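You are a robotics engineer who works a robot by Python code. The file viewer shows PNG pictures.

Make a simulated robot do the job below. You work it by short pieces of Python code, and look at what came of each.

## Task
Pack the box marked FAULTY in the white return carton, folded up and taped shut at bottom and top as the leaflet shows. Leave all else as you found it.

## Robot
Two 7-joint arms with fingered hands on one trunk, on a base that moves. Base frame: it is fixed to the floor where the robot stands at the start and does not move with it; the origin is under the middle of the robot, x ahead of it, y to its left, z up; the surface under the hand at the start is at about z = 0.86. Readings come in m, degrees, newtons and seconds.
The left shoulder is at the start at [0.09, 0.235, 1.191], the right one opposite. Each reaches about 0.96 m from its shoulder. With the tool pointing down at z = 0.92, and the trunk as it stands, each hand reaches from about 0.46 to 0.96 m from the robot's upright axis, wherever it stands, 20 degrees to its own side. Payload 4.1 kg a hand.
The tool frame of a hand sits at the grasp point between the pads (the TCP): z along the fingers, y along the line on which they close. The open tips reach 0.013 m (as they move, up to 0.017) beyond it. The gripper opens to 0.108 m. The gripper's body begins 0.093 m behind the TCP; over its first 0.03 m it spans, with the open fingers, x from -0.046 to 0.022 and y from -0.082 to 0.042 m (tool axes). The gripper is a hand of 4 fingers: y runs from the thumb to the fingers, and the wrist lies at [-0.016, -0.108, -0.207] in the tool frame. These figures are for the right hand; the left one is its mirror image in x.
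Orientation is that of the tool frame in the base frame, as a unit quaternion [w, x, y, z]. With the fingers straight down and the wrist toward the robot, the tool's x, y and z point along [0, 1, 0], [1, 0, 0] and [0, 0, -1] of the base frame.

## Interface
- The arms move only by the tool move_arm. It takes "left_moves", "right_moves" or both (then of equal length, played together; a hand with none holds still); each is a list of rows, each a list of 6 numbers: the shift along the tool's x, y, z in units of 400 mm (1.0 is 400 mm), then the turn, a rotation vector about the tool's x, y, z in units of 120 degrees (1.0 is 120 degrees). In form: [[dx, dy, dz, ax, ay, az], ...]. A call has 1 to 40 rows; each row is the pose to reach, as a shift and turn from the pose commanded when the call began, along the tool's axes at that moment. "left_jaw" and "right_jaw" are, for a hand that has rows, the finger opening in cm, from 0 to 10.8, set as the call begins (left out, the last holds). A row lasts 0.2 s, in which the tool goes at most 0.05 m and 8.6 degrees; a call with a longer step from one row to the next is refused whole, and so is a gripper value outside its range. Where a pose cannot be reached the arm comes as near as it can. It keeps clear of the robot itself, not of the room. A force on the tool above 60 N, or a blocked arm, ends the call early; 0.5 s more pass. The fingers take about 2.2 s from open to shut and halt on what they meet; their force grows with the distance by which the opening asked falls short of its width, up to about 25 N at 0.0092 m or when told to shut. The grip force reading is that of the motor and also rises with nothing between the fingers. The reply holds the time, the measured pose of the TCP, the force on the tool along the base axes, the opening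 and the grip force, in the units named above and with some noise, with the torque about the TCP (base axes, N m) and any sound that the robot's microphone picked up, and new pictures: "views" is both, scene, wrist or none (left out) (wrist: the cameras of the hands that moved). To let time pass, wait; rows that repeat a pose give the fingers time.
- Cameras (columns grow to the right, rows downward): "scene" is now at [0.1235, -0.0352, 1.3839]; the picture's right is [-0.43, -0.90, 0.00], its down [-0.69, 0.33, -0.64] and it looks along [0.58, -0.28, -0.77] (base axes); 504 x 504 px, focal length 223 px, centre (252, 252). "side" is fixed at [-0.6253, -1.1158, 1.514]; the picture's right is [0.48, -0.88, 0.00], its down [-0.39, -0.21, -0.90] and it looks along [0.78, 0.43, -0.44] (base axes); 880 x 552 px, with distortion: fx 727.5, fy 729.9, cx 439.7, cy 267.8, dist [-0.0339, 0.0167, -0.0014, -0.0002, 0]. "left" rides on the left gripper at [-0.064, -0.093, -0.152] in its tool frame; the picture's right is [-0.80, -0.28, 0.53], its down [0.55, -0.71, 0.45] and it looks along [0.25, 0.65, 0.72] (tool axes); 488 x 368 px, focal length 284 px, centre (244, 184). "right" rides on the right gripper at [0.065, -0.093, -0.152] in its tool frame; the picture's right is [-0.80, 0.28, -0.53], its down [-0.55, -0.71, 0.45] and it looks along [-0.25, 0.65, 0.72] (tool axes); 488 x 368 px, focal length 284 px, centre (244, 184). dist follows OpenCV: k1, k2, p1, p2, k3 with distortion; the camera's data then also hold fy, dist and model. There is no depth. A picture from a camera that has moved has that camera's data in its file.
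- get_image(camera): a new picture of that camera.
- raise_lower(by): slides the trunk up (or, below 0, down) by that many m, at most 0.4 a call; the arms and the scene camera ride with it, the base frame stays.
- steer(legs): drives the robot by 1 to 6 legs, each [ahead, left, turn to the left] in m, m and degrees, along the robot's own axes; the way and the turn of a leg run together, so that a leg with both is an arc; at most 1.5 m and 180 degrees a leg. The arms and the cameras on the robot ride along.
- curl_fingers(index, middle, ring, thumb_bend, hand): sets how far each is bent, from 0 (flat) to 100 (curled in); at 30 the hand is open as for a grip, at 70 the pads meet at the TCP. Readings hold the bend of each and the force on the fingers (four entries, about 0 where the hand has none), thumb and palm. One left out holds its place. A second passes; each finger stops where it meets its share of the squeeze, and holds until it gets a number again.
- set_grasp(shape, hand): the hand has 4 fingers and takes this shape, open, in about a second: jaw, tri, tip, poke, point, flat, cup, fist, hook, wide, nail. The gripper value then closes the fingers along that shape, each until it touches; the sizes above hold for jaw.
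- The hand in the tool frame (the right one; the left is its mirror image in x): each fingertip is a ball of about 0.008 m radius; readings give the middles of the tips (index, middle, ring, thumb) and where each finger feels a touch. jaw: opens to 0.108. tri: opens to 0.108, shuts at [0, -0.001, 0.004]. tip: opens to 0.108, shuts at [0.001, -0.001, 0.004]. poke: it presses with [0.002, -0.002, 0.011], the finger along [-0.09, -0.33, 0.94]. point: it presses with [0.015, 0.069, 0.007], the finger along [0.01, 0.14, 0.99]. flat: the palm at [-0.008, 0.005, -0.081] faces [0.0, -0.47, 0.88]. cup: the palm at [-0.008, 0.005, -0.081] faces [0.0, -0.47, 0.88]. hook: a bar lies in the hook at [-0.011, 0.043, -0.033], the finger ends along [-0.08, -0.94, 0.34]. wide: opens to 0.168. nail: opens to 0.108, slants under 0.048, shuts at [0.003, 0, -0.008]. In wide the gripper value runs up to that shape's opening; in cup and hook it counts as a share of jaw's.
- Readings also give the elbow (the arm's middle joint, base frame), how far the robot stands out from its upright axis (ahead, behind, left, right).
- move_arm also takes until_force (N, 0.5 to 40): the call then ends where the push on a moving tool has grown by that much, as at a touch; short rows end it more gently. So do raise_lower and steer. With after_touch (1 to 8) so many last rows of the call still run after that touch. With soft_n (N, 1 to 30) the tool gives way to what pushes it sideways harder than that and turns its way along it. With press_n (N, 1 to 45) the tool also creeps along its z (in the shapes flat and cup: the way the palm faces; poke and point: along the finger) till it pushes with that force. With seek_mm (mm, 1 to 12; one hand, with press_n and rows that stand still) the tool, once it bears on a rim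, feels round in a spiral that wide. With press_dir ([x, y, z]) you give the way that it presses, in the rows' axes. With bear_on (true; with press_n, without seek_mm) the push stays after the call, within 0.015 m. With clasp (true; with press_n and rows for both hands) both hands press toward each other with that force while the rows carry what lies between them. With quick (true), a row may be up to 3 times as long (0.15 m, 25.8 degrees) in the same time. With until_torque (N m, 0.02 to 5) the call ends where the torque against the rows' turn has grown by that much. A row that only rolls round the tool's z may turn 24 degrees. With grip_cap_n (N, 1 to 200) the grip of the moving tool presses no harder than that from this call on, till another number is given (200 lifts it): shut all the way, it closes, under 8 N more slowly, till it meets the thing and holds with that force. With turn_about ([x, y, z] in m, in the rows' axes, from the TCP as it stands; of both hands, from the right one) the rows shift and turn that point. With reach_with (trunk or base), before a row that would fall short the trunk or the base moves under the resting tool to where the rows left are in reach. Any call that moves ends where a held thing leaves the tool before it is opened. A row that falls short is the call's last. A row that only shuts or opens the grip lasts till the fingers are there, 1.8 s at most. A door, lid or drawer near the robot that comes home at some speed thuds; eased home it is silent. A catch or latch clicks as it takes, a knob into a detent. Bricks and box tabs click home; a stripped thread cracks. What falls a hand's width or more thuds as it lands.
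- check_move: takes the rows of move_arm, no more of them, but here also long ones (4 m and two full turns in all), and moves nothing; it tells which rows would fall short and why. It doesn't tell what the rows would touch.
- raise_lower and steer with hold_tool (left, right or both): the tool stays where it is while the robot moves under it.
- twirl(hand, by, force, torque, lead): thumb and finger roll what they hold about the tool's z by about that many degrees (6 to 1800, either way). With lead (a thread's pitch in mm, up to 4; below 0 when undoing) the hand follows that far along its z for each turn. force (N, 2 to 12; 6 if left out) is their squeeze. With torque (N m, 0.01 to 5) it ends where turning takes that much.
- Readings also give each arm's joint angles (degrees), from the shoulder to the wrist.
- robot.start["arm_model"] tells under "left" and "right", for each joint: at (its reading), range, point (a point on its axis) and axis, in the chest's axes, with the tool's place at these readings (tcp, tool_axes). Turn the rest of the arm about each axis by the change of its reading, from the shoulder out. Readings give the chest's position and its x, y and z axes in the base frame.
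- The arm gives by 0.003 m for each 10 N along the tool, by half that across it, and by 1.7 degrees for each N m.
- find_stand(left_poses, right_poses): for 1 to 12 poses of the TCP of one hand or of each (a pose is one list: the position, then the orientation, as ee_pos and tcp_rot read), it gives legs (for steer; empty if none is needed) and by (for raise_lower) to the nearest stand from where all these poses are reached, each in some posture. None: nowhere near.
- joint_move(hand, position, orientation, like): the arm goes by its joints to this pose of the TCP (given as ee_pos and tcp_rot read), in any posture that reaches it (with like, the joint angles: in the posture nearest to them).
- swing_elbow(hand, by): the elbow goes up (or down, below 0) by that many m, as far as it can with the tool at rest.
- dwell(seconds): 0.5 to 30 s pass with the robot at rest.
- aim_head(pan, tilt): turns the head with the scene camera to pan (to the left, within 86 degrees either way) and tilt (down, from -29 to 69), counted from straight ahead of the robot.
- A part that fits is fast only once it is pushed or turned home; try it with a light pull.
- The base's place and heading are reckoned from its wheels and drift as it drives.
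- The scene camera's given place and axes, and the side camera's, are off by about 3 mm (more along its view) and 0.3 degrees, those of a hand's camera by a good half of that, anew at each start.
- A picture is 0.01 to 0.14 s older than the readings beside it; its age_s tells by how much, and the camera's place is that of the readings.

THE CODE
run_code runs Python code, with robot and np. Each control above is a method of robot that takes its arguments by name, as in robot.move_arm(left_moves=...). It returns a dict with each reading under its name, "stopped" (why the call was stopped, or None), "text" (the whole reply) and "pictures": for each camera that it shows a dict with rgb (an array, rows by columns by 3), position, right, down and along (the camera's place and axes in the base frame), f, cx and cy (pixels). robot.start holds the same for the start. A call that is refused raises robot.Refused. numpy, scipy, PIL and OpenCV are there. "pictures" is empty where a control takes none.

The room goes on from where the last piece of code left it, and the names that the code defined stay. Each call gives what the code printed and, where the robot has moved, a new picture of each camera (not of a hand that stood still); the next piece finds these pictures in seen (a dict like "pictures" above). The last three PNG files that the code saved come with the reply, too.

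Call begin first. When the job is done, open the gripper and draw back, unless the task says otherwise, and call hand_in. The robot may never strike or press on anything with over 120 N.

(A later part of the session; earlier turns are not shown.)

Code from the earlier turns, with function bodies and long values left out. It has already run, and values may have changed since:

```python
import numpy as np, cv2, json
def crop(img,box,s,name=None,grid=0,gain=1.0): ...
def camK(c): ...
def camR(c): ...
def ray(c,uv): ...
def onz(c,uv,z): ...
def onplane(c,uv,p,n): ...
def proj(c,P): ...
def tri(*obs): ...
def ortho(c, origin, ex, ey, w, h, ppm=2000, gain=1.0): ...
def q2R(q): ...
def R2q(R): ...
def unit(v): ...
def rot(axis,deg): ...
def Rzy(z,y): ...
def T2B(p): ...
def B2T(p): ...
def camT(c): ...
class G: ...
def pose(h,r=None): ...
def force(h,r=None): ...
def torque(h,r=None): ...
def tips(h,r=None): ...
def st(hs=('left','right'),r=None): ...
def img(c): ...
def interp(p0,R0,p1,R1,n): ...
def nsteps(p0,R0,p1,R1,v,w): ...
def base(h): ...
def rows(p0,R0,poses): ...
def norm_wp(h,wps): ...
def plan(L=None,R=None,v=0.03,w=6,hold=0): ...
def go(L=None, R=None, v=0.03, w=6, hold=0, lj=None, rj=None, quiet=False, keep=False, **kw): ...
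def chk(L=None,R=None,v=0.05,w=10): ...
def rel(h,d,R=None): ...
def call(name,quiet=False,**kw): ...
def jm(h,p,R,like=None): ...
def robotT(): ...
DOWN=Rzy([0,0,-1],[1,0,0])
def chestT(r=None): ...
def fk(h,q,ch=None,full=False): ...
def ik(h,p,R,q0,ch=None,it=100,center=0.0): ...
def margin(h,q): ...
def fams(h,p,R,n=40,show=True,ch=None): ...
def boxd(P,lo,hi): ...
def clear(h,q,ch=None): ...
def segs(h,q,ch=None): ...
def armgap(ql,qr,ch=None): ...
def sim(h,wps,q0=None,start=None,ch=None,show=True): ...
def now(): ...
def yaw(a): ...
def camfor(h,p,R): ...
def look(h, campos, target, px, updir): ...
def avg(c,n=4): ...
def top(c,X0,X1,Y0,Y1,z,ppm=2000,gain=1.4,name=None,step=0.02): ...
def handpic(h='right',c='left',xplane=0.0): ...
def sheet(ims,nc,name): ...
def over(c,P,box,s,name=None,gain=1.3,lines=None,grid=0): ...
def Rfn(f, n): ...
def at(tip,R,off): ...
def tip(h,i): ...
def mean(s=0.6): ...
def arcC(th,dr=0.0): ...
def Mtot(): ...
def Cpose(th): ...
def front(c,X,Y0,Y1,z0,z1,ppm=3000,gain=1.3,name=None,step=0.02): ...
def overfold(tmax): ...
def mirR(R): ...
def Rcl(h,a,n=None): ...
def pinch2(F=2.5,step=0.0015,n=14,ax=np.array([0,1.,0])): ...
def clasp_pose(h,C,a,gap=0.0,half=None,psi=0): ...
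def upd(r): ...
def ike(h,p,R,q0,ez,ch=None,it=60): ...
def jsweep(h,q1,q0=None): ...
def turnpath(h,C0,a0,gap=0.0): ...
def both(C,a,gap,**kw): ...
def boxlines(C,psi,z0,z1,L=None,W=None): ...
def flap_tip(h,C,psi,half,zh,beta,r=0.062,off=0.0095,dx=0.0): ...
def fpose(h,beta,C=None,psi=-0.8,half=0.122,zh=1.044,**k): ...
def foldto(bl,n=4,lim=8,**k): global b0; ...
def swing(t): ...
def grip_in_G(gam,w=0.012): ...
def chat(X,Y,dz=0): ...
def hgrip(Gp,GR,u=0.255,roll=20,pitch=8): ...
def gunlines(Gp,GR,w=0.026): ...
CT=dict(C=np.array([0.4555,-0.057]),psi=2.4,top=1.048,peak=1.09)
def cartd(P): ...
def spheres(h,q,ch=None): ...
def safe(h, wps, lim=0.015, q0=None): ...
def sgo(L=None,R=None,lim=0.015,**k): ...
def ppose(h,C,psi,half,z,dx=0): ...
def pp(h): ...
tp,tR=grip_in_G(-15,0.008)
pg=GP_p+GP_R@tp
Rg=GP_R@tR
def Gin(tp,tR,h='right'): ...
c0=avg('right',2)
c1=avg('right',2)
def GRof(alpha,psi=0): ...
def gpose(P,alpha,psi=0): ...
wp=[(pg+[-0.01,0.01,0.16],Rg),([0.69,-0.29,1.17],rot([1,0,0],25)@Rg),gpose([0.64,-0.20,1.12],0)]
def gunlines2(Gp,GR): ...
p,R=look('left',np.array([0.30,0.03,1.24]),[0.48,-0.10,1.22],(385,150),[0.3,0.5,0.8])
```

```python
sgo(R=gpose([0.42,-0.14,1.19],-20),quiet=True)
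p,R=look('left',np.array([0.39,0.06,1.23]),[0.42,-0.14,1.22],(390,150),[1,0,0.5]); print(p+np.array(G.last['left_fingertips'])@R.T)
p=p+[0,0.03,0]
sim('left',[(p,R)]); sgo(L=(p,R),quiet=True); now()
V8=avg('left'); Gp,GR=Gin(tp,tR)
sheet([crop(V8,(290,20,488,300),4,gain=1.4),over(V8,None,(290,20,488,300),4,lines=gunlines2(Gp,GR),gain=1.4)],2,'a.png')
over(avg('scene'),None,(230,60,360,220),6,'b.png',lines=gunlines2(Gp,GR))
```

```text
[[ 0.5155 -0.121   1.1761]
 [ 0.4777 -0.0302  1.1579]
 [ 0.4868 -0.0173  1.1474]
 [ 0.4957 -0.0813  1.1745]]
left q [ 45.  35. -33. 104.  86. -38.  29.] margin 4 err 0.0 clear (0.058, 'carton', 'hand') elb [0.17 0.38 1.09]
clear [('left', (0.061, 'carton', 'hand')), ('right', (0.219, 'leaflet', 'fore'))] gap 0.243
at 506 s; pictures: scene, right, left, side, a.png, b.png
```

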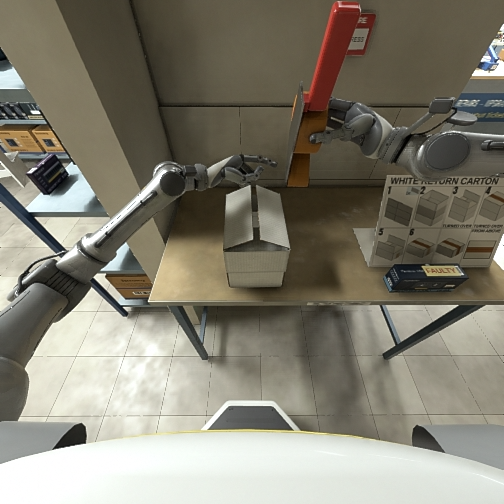

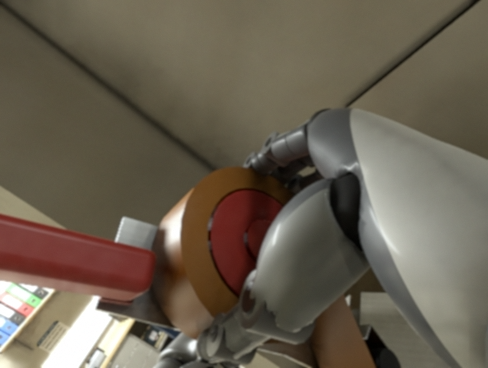

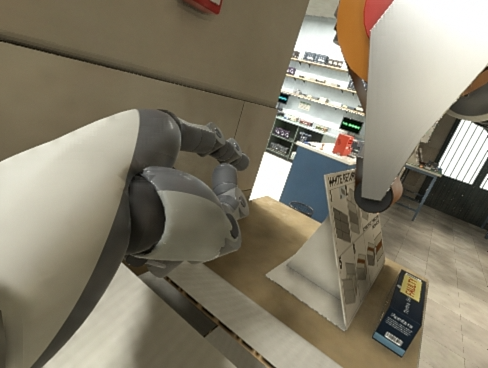

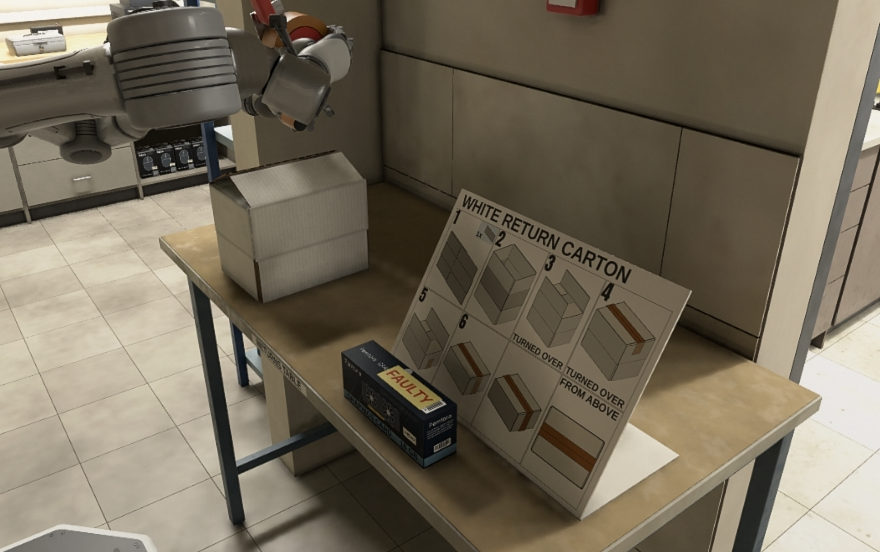

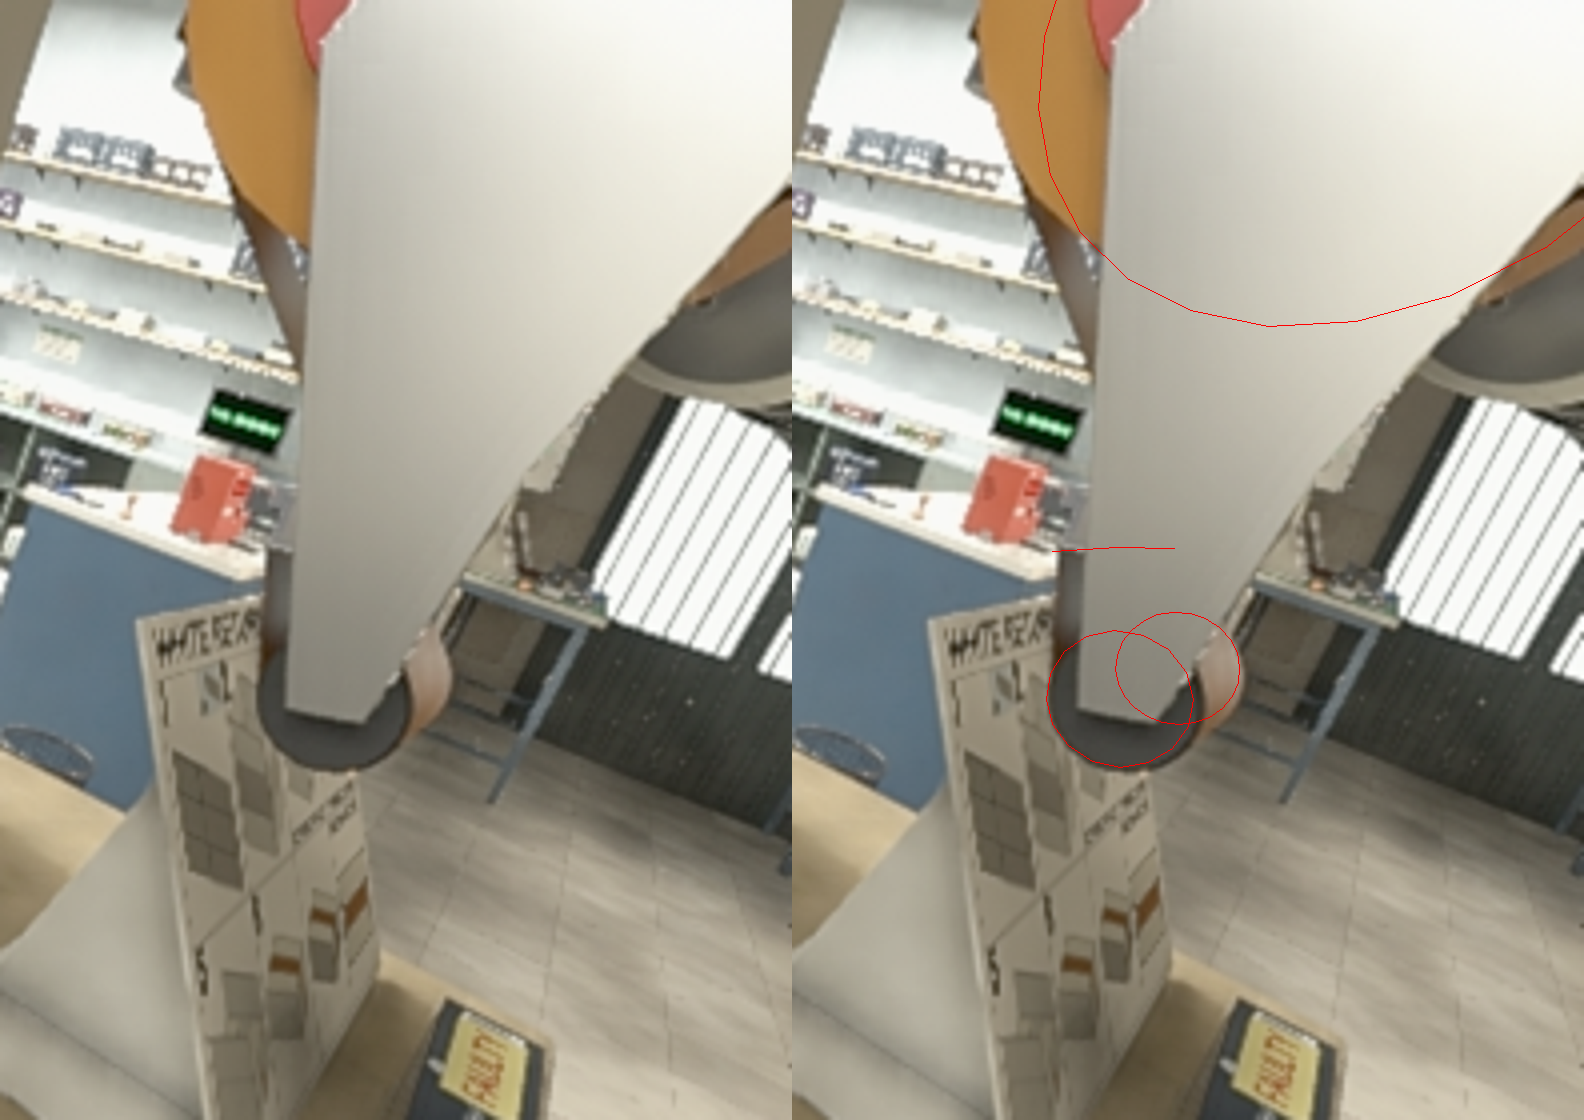

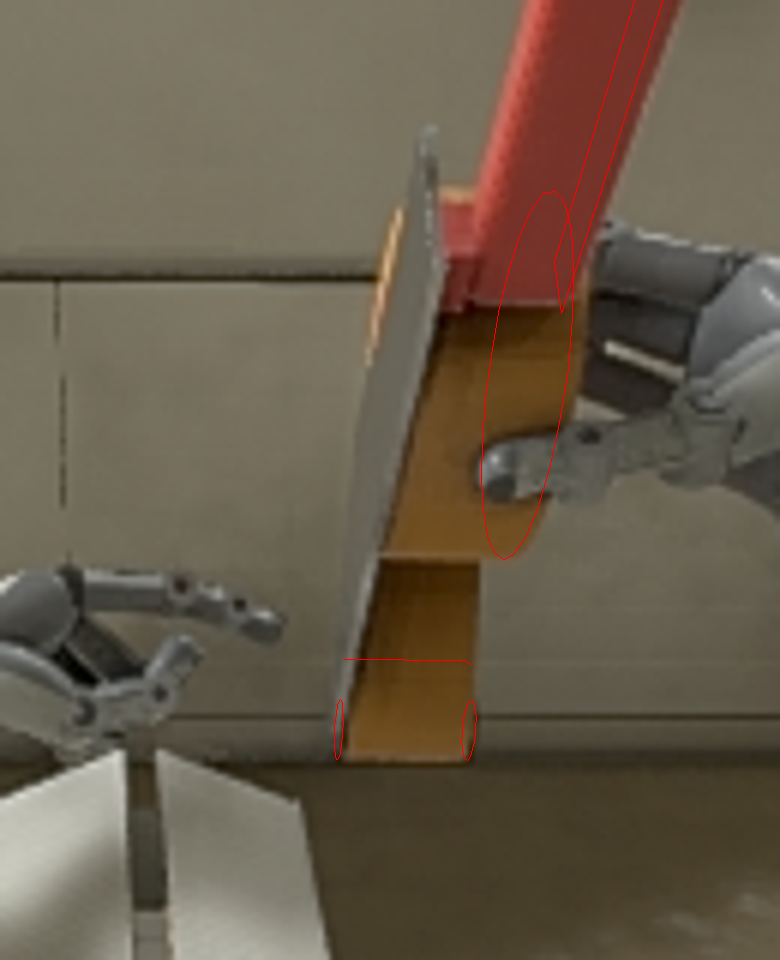

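```python
tp=tp+np.array([0,0,-0.002])
RR=0.012
def cw(x,y,z): return np.r_[CT['C'],0]+yaw(CT['psi'])@np.array([x,y,z])
sgo(L=([0.36,0.12,1.20],yaw(-60)@DOWN),quiet=True)
call('set_grasp',shape='jaw',hand='left',quiet=True)
call('steer',legs=[[0.03,0,0]],quiet=True); print(robotT())
sgo(R=[gpose([0.55,-0.10,1.17],0),gpose(cw(0.19,0,1.13),15,CT['psi'])],quiet=True)
RLh=yaw(-88)@DOWN
wl=[(cw(-0.088,0,1.14),RLh),(cw(-0.088,0,1.11),RLh)]
sgo(L=wl,lj=4.5,quiet=True); st(); now()
ql=sim('left',[(cw(-0.088,0,1.058),RLh)])
path=[gpose(cw(0.136,0,0.994),15,CT['psi']),gpose(cw(0.136,0,1.05),15,CT['psi']),gpose(cw(0.04,0,1.059),5,CT['psi']),gpose(cw(-0.124,0,1.059),-50,CT['psi']),gpose(cw(-0.136,0,0.994),-58,CT['psi']),gpose(cw(-0.136,0,0.994),-25,CT['psi'])]
qr=sim('right',path); print([armgap(ql[-1],q) for q in qr])
c=avg('scene',3); top(c,0.28,0.62,-0.18,0.10,1.047,3200,1.2,'a.png',step=0.01)
```

```text
(np.float64(-0.15697325152900712), np.float64(-0.036888728690632186), 0.5999999999999979)
t 517.4 stopped: None
  left p [ 0.3596 -0.0437  1.1094] z [ 0.  0. -1.] y [ 0.03 -1.   -0.  ] F [ 0.1 -0.6  0.3] Tq [-0.   -0.02  0.  ] open 0.0464 grip 0.1 ff [0.0, 0.0, 0.0, 0.1, 0.1, 0.0]
     q [64.4, 41.4, -48.7, 123.5, 84.2, -72.9, 0.5] elbow [0.264 0.372 1.212]
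  right p [ 0.7247 -0.0362  1.222 ] z [-0.04  1.   -0.  ] y [ 0.87  0.04 -0.5 ] F [ 0.9  0.1 -4. ] Tq [-0.03 -0.    0.  ] open 0.0938 grip 25.7 ff [23.1, 16.8, 5.2, 0.1, 41.6, 0.0]
     q [80.1, 35.6, -60.7, 54.7, 128.0, -34.2, 65.1] elbow [ 0.304 -0.367  1.288]
  | right_touch: [[0.0089, 0.0501, 0.0042], [-0.0083, 0.0546, 0.0034], [-0.0252, 0.0514, 0.0], [-0.0056, -0.0518, -0.0151]]
  | left joints allow a turn about the tool's z of: [180.0, -150.0]
clear [('left', (0.088, 'carton', 'hand')), ('right', (0.118, 'back', 'hand'))] gap 0.187
left q [ 60.  41. -53. 123.  79. -69.  -2.] margin 21 err 0.0 clear (0.033, 'carton', 'hand') elb [0.25 0.38 1.18]
right q [ 64.  36. -57.  68. 118. -25.  65.] margin 39 err 0.0 clear (0.054, 'carton', 'hand') elb [ 0.28 -0.41  1.19]
right q [ 68.  40. -59.  73. 114. -25.  75.] margin 48 err 0.0 clear (0.071, 'carton', 'hand') elb [ 0.28 -0.42  1.22]
right q [  90.   56. -103.  105.  120.   18.   83.] margin 39 err 0.0 clear (0.058, 'carton', 'hand') elb [ 0.26 -0.47  1.37]
right q [ 102.   44. -147.  144.  100.   97.   22.] margin 0 err 0.008 clear (0.061, 'carton', 'hand') elb [ 0.29 -0.4   1.41]
right q [  81.   50. -137.  139.   86.   87.    9.] margin 1 err 0.0 clear (0.052, 'carton', 'hand') elb [ 0.27 -0.46  1.29]
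right q [  81.   61. -116.  141.  116.   60.   33.] margin 2 err 0.0 clear (0.031, 'carton', 'hand') elb [ 0.23 -0.52  1.32]
[0.172, 0.178, 0.122, 0.066, 0.1, 0.058]
at 517 s; pictures: scene, right, left, side, a.png
```

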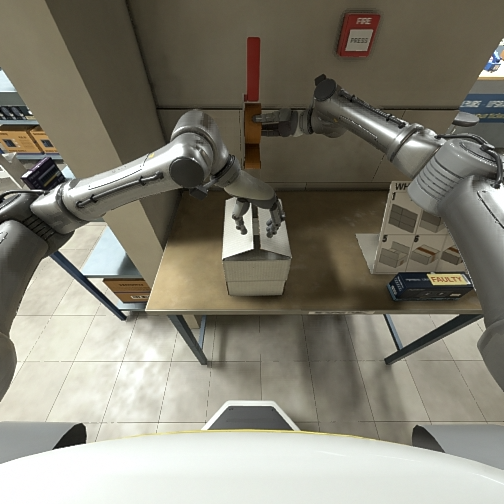

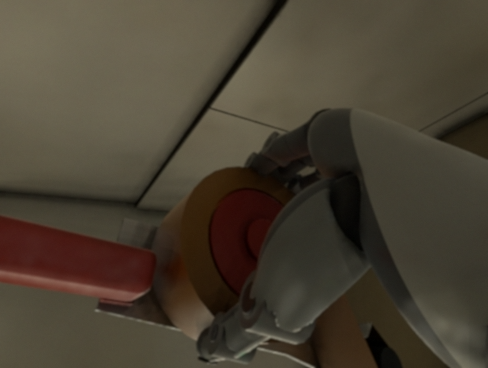

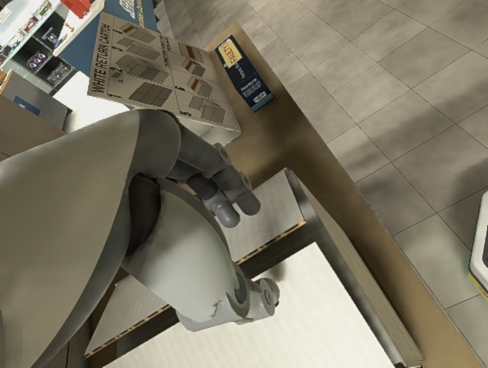

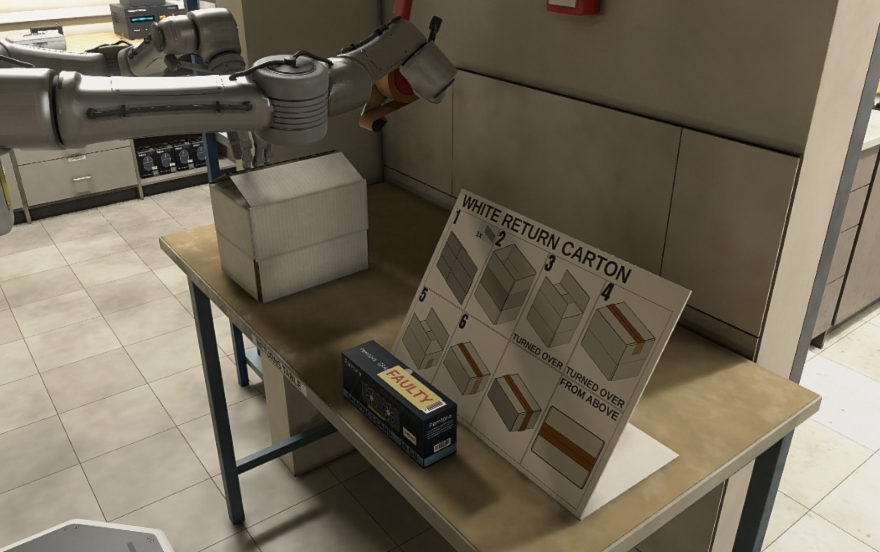

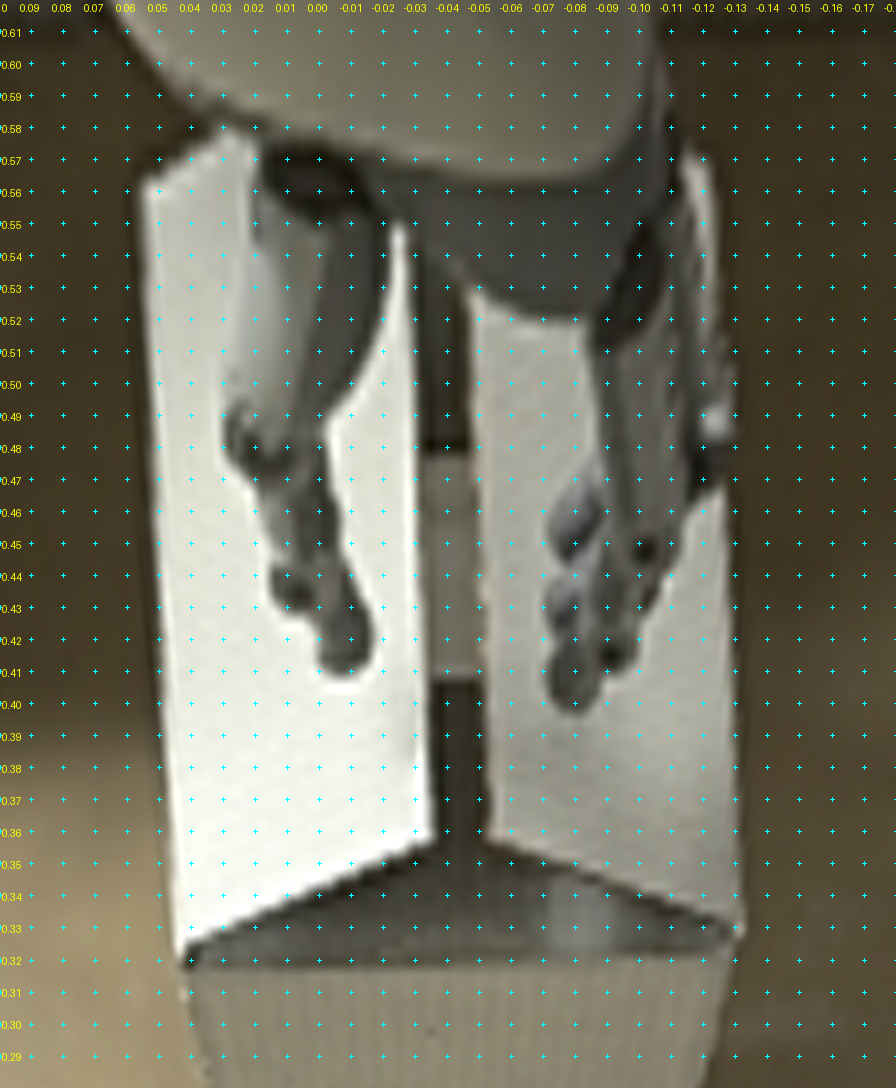

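```python
def tapepath(ztop,psi,a=(12,5,-38,-52,-25)):
    return [gpose(cw(0.136,0,ztop-0.053),a[0],psi),gpose(cw(0.136,0,ztop+0.003),a[0],psi),gpose(cw(0.04,0,ztop+0.012),a[1],psi),gpose(cw(-0.124,0,ztop+0.012),a[2],psi),gpose(cw(-0.136,0,ztop-0.053),a[3],psi),gpose(cw(-0.136,0,ztop-0.053),a[4],psi)]
def runpath(h,path,q0,ch):
    q=q0; Q=[]; E=0; wc=(9,)
    for a,b in zip(path[:-1],path[1:]):
        for p,R in interp(*a,*b,nsteps(*a,*b,0.03,8)):
            q,e=ik(h,p,R,q,ch,it=10,center=3); Q.append(q); E=max(E,e); c=clear(h,q,ch); wc=min(wc,c)
    Q=np.array(Q); return round(min(margin(h,q) for q in Q)),round(E,3),wc,Q
path=tapepath(1.047,CT['psi'])
for X,Y,dz in ((-0.157,-0.037,0),(-0.17,0.06,0),(-0.15,0.06,0.06),(-0.13,0.12,0.06),(-0.13,0.06,0.12),(-0.15,0.15,0),(-0.17,-0.037,0.04)):
    ch=chat(X,Y,dz)
    q0,e=ike('right',*path[0],[64,36,-57,68,118,-25,65],1.19+dz/2,ch); m,E,wc,Q=runpath('right',path,q0,ch)
    print(X,Y,dz,'e0',round(e,3),'margin',m,E,wc,'q4',Q[0,3].round(),Q[:,3].max().round(),'q6',Q[:,5].min().round(),Q[:,5].max().round(),'q5',Q[:,4].min().round(),Q[:,4].max().round(),'q3',Q[:,2].min().round(),'dq',np.abs(np.diff(Q,axis=0)).max().round())
```

```text
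-0.157 -0.037 0 e0 0.0 margin 0 0.009 (0.032, 'carton', 'hand') q4 73.0 144.0 q6 -22.0 96.0 q5 92.0 127.0 q3 -147.0 dq 41.0
-0.17 0.06 0 e0 0.0 margin 0 0.0 (0.032, 'carton', 'hand') q4 65.0 144.0 q6 -35.0 46.0 q5 65.0 128.0 q3 -78.0 dq 10.0
-0.15 0.06 0.06 e0 0.0 margin 4 0.0 (0.032, 'carton', 'hand') q4 66.0 140.0 q6 -32.0 43.0 q5 48.0 131.0 q3 -67.0 dq 12.0
-0.13 0.12 0.06 e0 0.0 margin 8 0.0 (0.032, 'carton', 'hand') q4 69.0 136.0 q6 -58.0 -15.0 q5 110.0 134.0 q3 -47.0 dq 11.0
-0.13 0.06 0.12 e0 0.0 margin 11 0.0 (0.032, 'carton', 'hand') q4 64.0 133.0 q6 -57.0 -4.0 q5 105.0 135.0 q3 -54.0 dq 13.0
-0.15 0.15 0 e0 0.0 margin 7 0.0 (0.032, 'carton', 'hand') q4 65.0 137.0 q6 -56.0 -20.0 q5 111.0 132.0 q3 -44.0 dq 11.0
-0.17 -0.037 0.04 e0 0.0 margin 3 0.0 (0.032, 'carton', 'hand') q4 63.0 141.0 q6 -26.0 56.0 q5 82.0 124.0 q3 -101.0 dq 11.0
at 517 s; pictures: none, as the robot has not moved
```

```python
go(L=([0.34,0.14,1.17],yaw(-60)@DOWN),R=gpose(cw(0.15,0,1.14),12,CT['psi']),quiet=True)
call('steer',legs=[[0.02,0.175,0]],hold_tool='both',quiet=True); print(robotT()); st()
call('raise_lower',by=0.11,hold_tool='both',quiet=True); st(); now()
print(G.last['trunk travel left (down, up)'], chestT()[0])
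m,E,wc,Q=runpath('right',[pose('right')]+tapepath(1.047,CT['psi']),np.array(G.last['right_joint angles']),None); print(m,E,wc); print(Q[::4].round())
```

```text
(np.float64(-0.13736695948292377), np.float64(0.1419660820140388), 0.5999999999999979)
t 524.9 stopped: None
  left p [0.3403 0.1429 1.1692] z [-0. -0. -1.] y [ 0.51 -0.86 -0.  ] F [-0.7  0.7  0.1] Tq [-0.01 -0.01 -0.02] open 0.0464 grip 0.0 ff [0.0, 0.0, 0.1, 0.1, 0.0, 0.0]
     q [69.3, 44.9, -48.4, 138.6, 70.6, -80.7, 43.0] elbow [0.281 0.564 1.25 ]
  right p [ 0.6794 -0.0346  1.2406] z [-0.05  1.   -0.  ] y [ 0.89  0.04 -0.46] F [-0.7  0.  -4.2] Tq [-0.02 -0.03  0.  ] open 0.0938 grip 25.0 ff [21.8, 16.2, 5.2, 0.0, 40.6, 0.0]
     q [69.1, 58.4, -52.9, 73.4, 134.4, -39.4, 59.2] elbow [ 0.249 -0.337  1.282]
  | right_touch: [[0.0093, 0.0504, 0.004], [-0.0077, 0.0535, 0.0044], [-0.0247, 0.051, 0.0002], [-0.0058, -0.0523, -0.0142]]
t 527.2 stopped: None
  left p [0.3399 0.1428 1.1689] z [-0. -0. -1.] y [ 0.51 -0.86 -0.  ] F [0.2 0.3 0.5] Tq [0.01 0.   0.  ] open 0.0464 grip 0.0 ff [0.0, 0.0, 0.0, 0.0, 0.0, 0.0]
     q [56.9, 42.5, -58.0, 138.1, 53.1, -76.2, 39.5] elbow [0.253 0.569 1.273]
  right p [ 0.6788 -0.0339  1.2405] z [-0.05  1.   -0.  ] y [ 0.89  0.04 -0.46] F [-0.4 -0.4 -5. ] Tq [-0.05 -0.03 -0.02] open 0.0939 grip 24.8 ff [21.7, 15.9, 5.3, 0.0, 40.3, 0.0]
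     q [60.1, 52.4, -49.9, 68.4, 135.5, -38.9, 47.7] elbow [ 0.25  -0.326  1.329]
  | right_touch: [[0.009, 0.0499, 0.0041], [-0.0083, 0.054, 0.0041], [-0.0254, 0.0514, -0.0001], [-0.006, -0.051, -0.0155]]
clear [('left', (0.152, 'lwall', 'fore')), ('right', (0.15, 'carton', 'hand'))] gap 0.306
[-0.904, 0.036] [-0.1312  0.1412  1.3964]
16 0.0 (0.032, 'carton', 'hand')
[[ 57.  50. -46.  66. 133. -40.  45.]
 [ 48.  38. -34.  53. 125. -48.  33.]
 [ 39.  49. -32.  82. 119. -37.  48.]
 [ 20.  54. -22. 106. 115. -28.  43.]
 [ -1.  44.  -3. 121. 117. -33.  20.]
 [-15.  26.  12. 125. 126. -53.  -8.]
 [-15.  22.  12. 120. 122. -57.  -7.]]
at 527 s; pictures: scene, right, left, side
```

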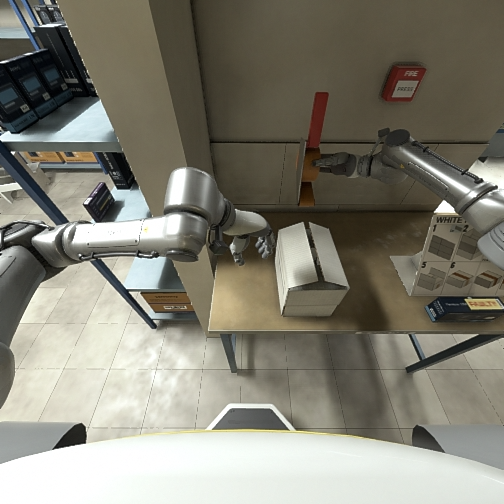

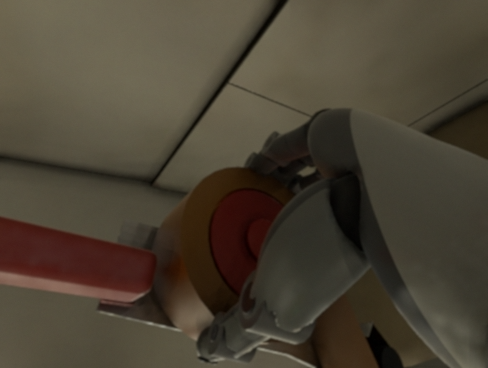

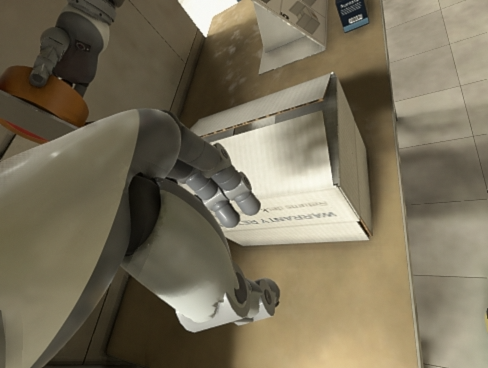

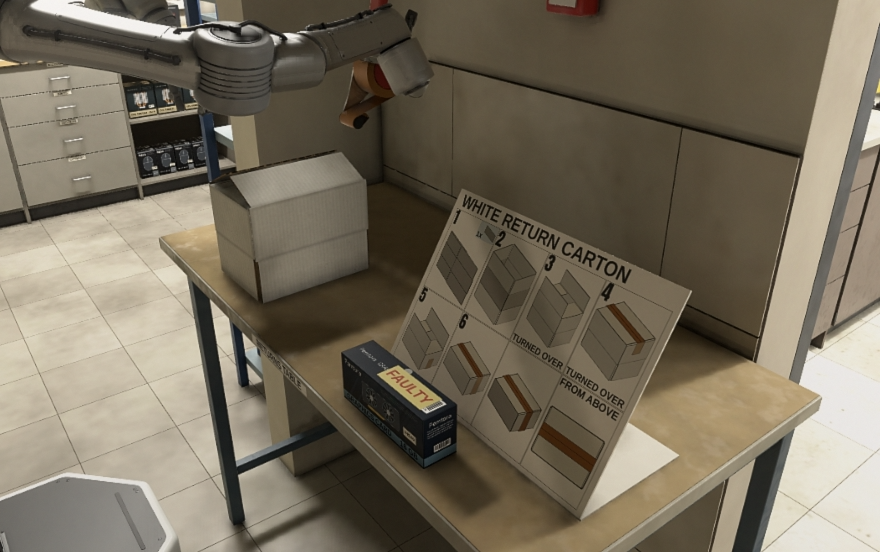

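```python
import inspect
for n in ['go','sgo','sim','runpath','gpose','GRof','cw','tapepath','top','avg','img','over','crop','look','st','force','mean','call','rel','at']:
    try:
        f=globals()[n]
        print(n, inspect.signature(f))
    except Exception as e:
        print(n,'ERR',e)
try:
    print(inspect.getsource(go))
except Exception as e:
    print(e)
print(CT)
print(tp,tR)
st()
```

```text
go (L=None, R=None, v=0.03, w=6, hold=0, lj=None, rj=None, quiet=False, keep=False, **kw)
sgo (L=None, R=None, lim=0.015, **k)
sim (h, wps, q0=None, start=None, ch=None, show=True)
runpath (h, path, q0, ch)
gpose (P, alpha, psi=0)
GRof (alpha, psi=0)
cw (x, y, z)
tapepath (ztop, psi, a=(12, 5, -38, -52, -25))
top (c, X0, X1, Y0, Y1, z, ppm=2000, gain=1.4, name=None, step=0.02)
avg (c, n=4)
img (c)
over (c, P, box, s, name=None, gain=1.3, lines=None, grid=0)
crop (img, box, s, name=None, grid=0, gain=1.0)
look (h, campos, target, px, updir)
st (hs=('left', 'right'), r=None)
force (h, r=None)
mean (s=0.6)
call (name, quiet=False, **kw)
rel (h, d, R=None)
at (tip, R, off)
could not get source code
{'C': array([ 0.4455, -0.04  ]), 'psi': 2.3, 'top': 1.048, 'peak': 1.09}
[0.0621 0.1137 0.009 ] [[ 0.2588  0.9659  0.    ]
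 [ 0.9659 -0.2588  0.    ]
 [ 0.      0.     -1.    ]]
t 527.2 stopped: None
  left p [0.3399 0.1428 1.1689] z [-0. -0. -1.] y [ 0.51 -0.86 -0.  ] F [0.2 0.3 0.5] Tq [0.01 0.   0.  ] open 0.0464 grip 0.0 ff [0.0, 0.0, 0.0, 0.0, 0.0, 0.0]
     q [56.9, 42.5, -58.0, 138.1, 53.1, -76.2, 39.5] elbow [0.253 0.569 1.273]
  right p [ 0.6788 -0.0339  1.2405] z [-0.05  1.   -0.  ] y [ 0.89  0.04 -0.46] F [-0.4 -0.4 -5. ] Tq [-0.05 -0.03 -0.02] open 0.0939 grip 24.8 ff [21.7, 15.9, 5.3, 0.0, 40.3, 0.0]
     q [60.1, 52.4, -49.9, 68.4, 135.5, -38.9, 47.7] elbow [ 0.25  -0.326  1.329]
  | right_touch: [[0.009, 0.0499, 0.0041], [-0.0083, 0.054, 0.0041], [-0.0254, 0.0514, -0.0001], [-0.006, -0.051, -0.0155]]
at 527 s; pictures: none, as the robot has not moved
```

```python
from PIL import Image
sc=avg('scene'); sd=avg('side')
Image.fromarray(sd['rgb'] if isinstance(sd,dict) else sd).save('/tmp/side.png')
print(type(sc), sc.keys() if isinstance(sc,dict) else None)
im=top(sc,0.25,0.70,-0.25,0.20,1.047,ppm=2000,name='/tmp/top1.png')
Image.fromarray(sc['rgb']).resize((1008,1008),Image.LANCZOS).save('/tmp/scene.png')
import os; print(os.getcwd(), os.listdir('.')[:20])
```

```text
<class 'dict'> dict_keys(['position', 'right', 'down', 'along', 'f', 'cx', 'cy', 'age_s', 'rgb', 'T'])
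/workdir/runs/start0 ['h1.py', 'now.json', '.link', '.new', 'a.png', '.mark', 'c.png', 'h2.py', 'h4.py', '.shown', 'h3.py', 'printed.txt', 'pics', 'b.png']
at 527 s; pictures: side.png, top1.png, scene.png
```

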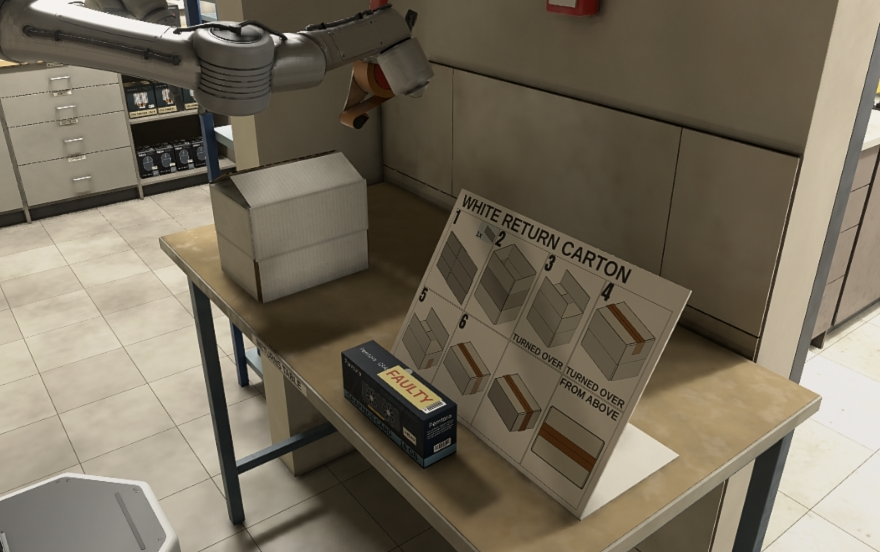

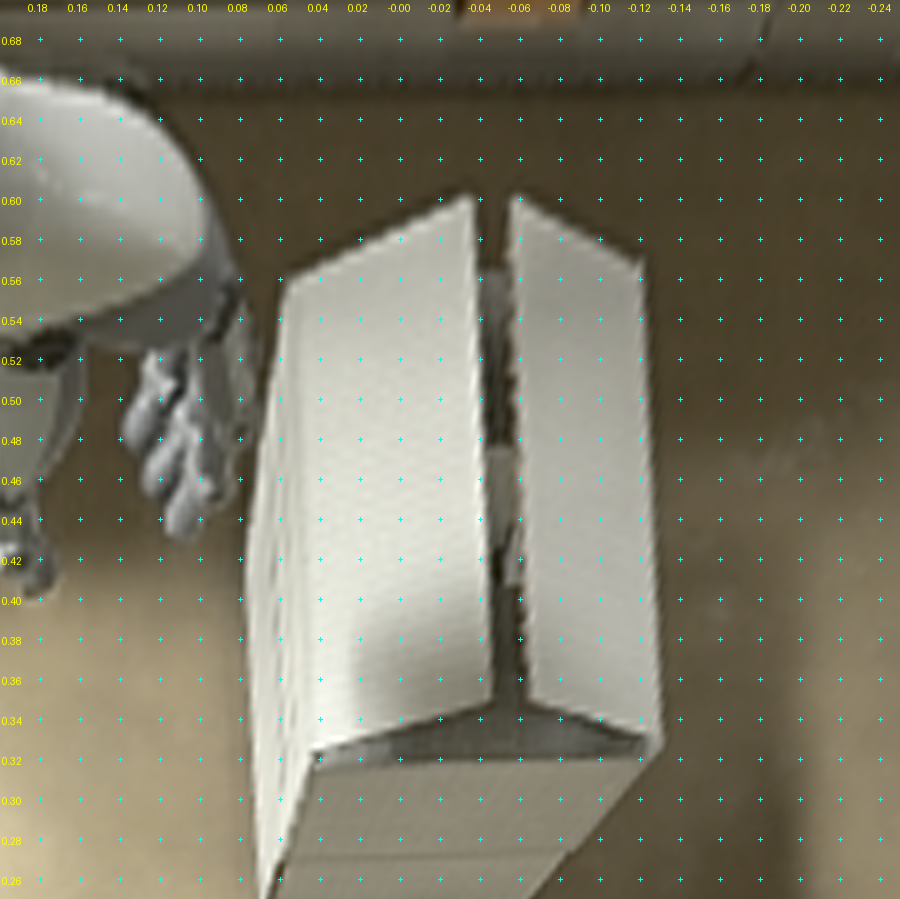

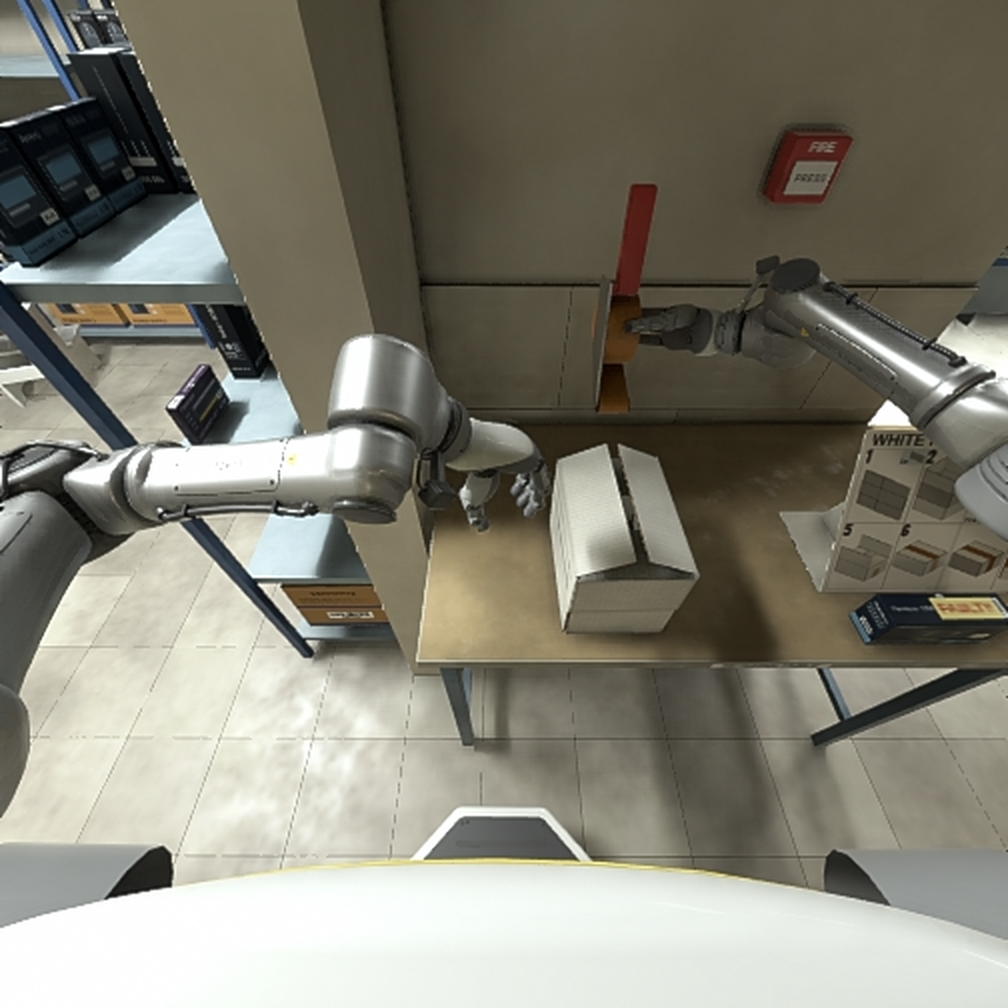

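```python
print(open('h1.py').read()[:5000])
for k in tapepath(1.047,2.3):
    try:
        print(np.round(k[0],3), np.round(k[1][:,1],2))
    except Exception as e: print(k); break
print(GRof(0,0)); print(GRof(12,0)); print(gpose(np.array([0,0,0.]),0,0))
```

```text
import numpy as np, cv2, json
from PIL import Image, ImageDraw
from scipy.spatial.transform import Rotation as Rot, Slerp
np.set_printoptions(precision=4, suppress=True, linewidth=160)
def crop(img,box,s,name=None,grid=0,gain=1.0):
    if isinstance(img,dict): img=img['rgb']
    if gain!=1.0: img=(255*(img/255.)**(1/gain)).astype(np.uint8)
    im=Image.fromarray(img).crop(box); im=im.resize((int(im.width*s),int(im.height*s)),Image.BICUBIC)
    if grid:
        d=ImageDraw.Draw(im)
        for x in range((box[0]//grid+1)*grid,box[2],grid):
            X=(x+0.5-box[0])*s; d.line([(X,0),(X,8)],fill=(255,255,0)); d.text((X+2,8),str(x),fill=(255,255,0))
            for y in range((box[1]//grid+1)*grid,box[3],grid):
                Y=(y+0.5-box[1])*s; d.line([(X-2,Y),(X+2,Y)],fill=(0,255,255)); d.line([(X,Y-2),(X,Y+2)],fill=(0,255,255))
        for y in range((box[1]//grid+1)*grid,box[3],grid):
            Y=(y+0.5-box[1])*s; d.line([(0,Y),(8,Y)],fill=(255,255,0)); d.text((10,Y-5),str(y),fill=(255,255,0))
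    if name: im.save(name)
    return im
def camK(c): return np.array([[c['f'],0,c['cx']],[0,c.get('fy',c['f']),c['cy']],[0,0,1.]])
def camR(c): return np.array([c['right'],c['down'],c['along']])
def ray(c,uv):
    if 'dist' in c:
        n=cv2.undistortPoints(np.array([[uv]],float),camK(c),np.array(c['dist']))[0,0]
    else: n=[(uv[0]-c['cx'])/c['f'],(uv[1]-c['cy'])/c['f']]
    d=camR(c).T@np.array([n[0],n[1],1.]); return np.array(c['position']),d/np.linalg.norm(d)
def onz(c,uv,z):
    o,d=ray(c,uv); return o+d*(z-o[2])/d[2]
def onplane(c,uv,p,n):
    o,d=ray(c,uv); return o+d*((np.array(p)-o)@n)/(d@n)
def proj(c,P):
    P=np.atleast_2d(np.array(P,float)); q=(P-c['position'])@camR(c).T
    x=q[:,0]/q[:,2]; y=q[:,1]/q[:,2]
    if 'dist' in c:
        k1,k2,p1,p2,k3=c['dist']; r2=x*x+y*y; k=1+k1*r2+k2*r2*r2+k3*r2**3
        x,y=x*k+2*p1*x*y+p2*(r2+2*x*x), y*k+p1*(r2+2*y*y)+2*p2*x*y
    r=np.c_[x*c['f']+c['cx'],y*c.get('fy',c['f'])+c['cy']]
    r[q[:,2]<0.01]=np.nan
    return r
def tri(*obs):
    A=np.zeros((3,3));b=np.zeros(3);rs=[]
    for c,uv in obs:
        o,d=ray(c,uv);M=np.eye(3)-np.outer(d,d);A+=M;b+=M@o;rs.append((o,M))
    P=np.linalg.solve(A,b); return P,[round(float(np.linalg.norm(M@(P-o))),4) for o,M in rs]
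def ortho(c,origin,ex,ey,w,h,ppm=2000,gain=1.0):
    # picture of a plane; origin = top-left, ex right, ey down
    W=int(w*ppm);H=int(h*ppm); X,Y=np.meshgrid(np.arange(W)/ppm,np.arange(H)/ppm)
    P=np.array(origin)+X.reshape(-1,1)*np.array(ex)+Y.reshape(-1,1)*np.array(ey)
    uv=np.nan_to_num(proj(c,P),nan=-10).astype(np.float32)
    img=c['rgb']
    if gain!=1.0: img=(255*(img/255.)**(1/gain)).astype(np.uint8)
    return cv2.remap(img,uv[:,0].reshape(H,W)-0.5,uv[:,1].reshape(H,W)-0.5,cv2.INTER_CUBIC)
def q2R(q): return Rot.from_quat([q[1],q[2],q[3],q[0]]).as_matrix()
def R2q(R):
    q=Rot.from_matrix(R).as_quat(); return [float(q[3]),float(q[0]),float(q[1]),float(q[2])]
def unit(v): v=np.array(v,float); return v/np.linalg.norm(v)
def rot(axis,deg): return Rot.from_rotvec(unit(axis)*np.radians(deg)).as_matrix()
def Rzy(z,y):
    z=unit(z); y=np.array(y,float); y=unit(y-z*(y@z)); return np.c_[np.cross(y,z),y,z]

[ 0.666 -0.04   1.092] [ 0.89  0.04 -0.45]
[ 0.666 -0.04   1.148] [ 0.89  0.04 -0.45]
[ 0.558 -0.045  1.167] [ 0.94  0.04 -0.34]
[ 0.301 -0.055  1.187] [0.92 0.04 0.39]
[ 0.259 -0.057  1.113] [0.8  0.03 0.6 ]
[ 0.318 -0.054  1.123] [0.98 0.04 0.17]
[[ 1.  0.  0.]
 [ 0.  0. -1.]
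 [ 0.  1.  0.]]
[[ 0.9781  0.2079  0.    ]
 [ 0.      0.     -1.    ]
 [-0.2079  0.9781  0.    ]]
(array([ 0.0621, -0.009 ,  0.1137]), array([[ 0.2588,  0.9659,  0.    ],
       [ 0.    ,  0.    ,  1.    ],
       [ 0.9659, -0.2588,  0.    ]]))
at 527 s; pictures: none, as the robot has not moved
```

```python
rc=avg('right'); 
Image.fromarray(rc['rgb']).resize((976,736),Image.LANCZOS).save('/tmp/r.png')
sd=avg('side')
crop(sd['rgb'],(300,0,460,150),6,name='/tmp/s.png',gain=1.5)
sc=avg('scene')
crop(sc['rgb'],(270,80,370,220),7,name='/tmp/c.png',gain=1.5)
```

```text
at 527 s; pictures: r.png, s.png, c.png
```

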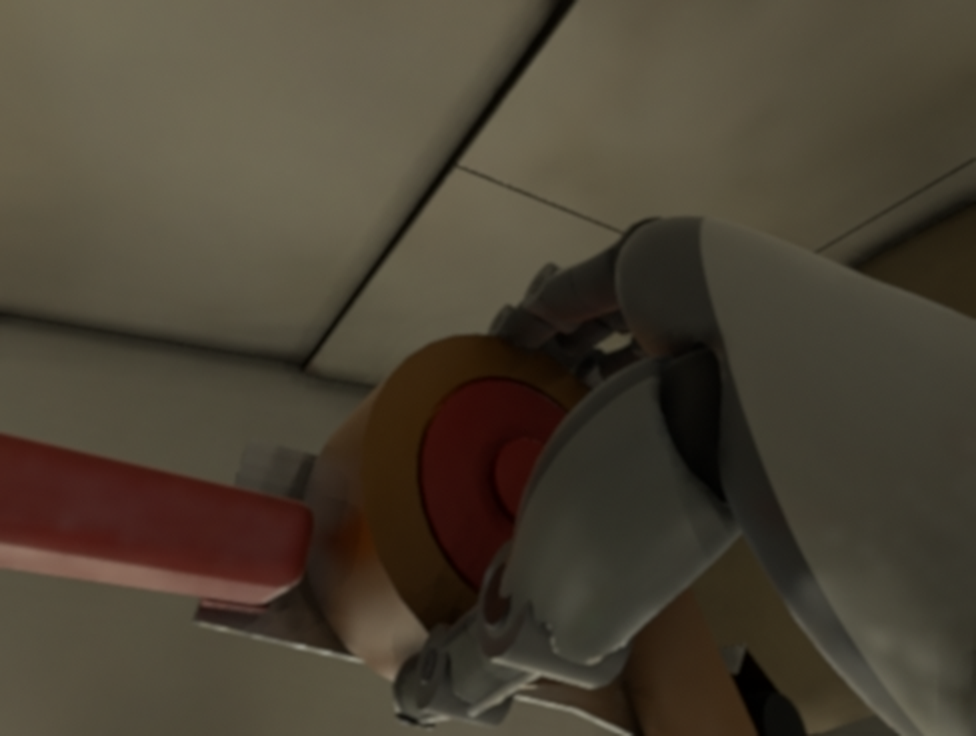

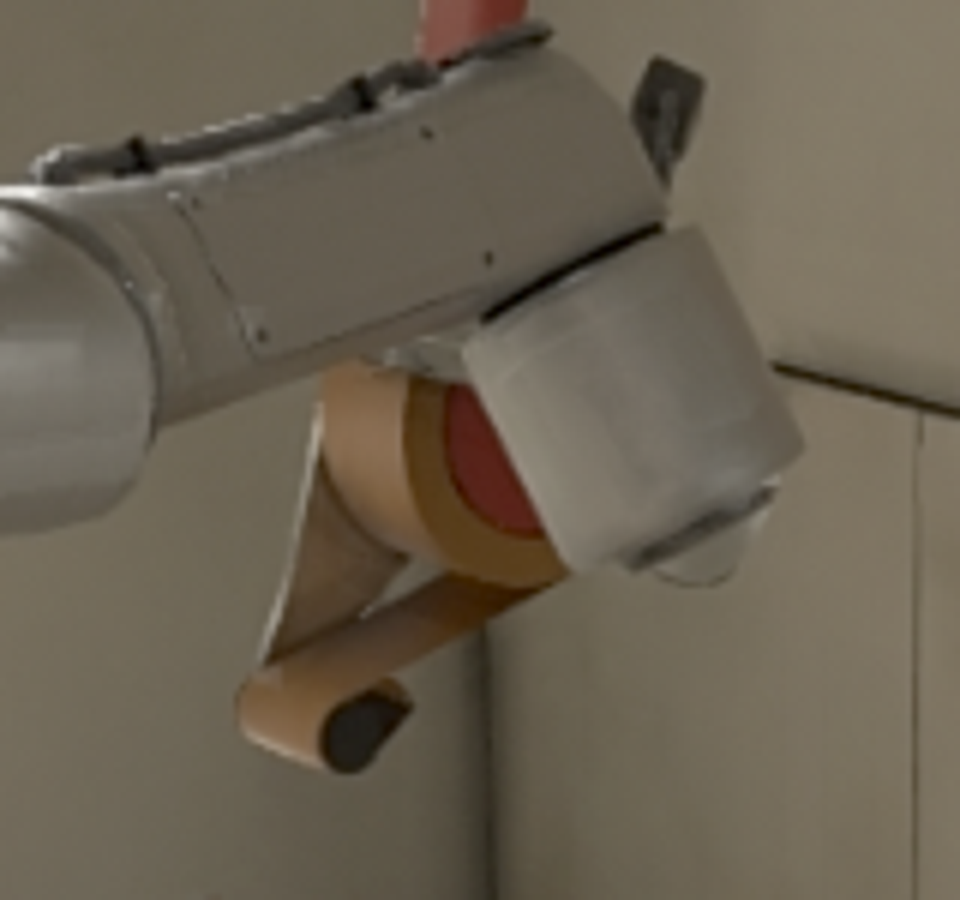

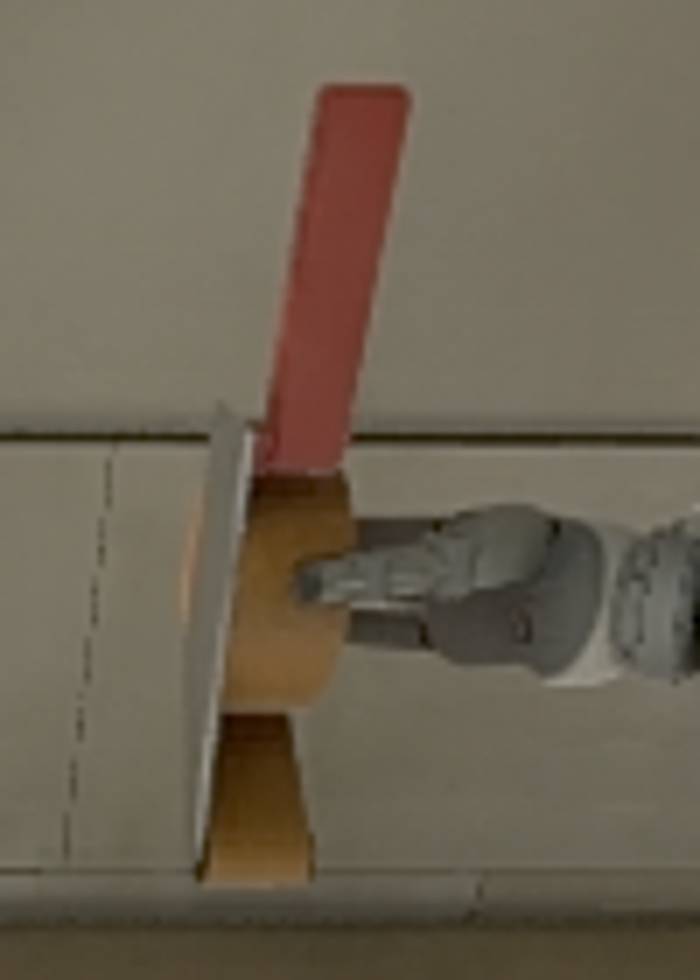

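```python
CT['C']=np.array([0.4445,-0.039]); CT['psi']=2.5
psi=CT['psi']
dry=[gpose(cw(0.124,0,1.135),5,psi),gpose(cw(0.0,0,1.135),-16,psi),gpose(cw(-0.124,0,1.135),-38,psi),gpose(cw(-0.155,0,1.10),-48,psi),gpose(cw(-0.155,0,1.03),-52,psi)]
sim('right',dry)
now()
chk(R=dry)
```

```text
right q [ 52.  56. -44.  80. 134. -33.  44.] margin 30 err 0.0 clear (0.136, 'carton', 'hand') elb [ 0.22 -0.35  1.31]
right q [ 20.  63. -20. 116. 124. -19.  35.] margin 28 err 0.0 clear (0.129, 'carton', 'hand') elb [ 0.07 -0.42  1.24]
right q [-12.  43.  11. 137. 124. -34.  12.] margin 7 err 0.0 clear (0.139, 'carton', 'hand') elb [-0.1  -0.36  1.12]
right q [-19.  28.  17. 135. 129. -51.  -6.] margin 8 err 0.0 clear (0.121, 'carton', 'hand') elb [-0.16 -0.28  1.07]
right q [-20.  19.  17. 124. 130. -64. -20.] margin 14 err 0.0 clear (0.078, 'carton', 'hand') elb [-0.17 -0.23  1.05]
clear [('left', (0.152, 'lwall', 'fore')), ('right', (0.151, 'carton', 'hand'))] gap 0.306
every row is in reach
right fingertips at the last pose, as now bent (base frame): [[0.232, -0.159, 1.188], [0.245, -0.165, 1.175], [0.252, -0.171, 1.161], [0.157, -0.132, 1.107]]
at 527 s; pictures: scene, side
```

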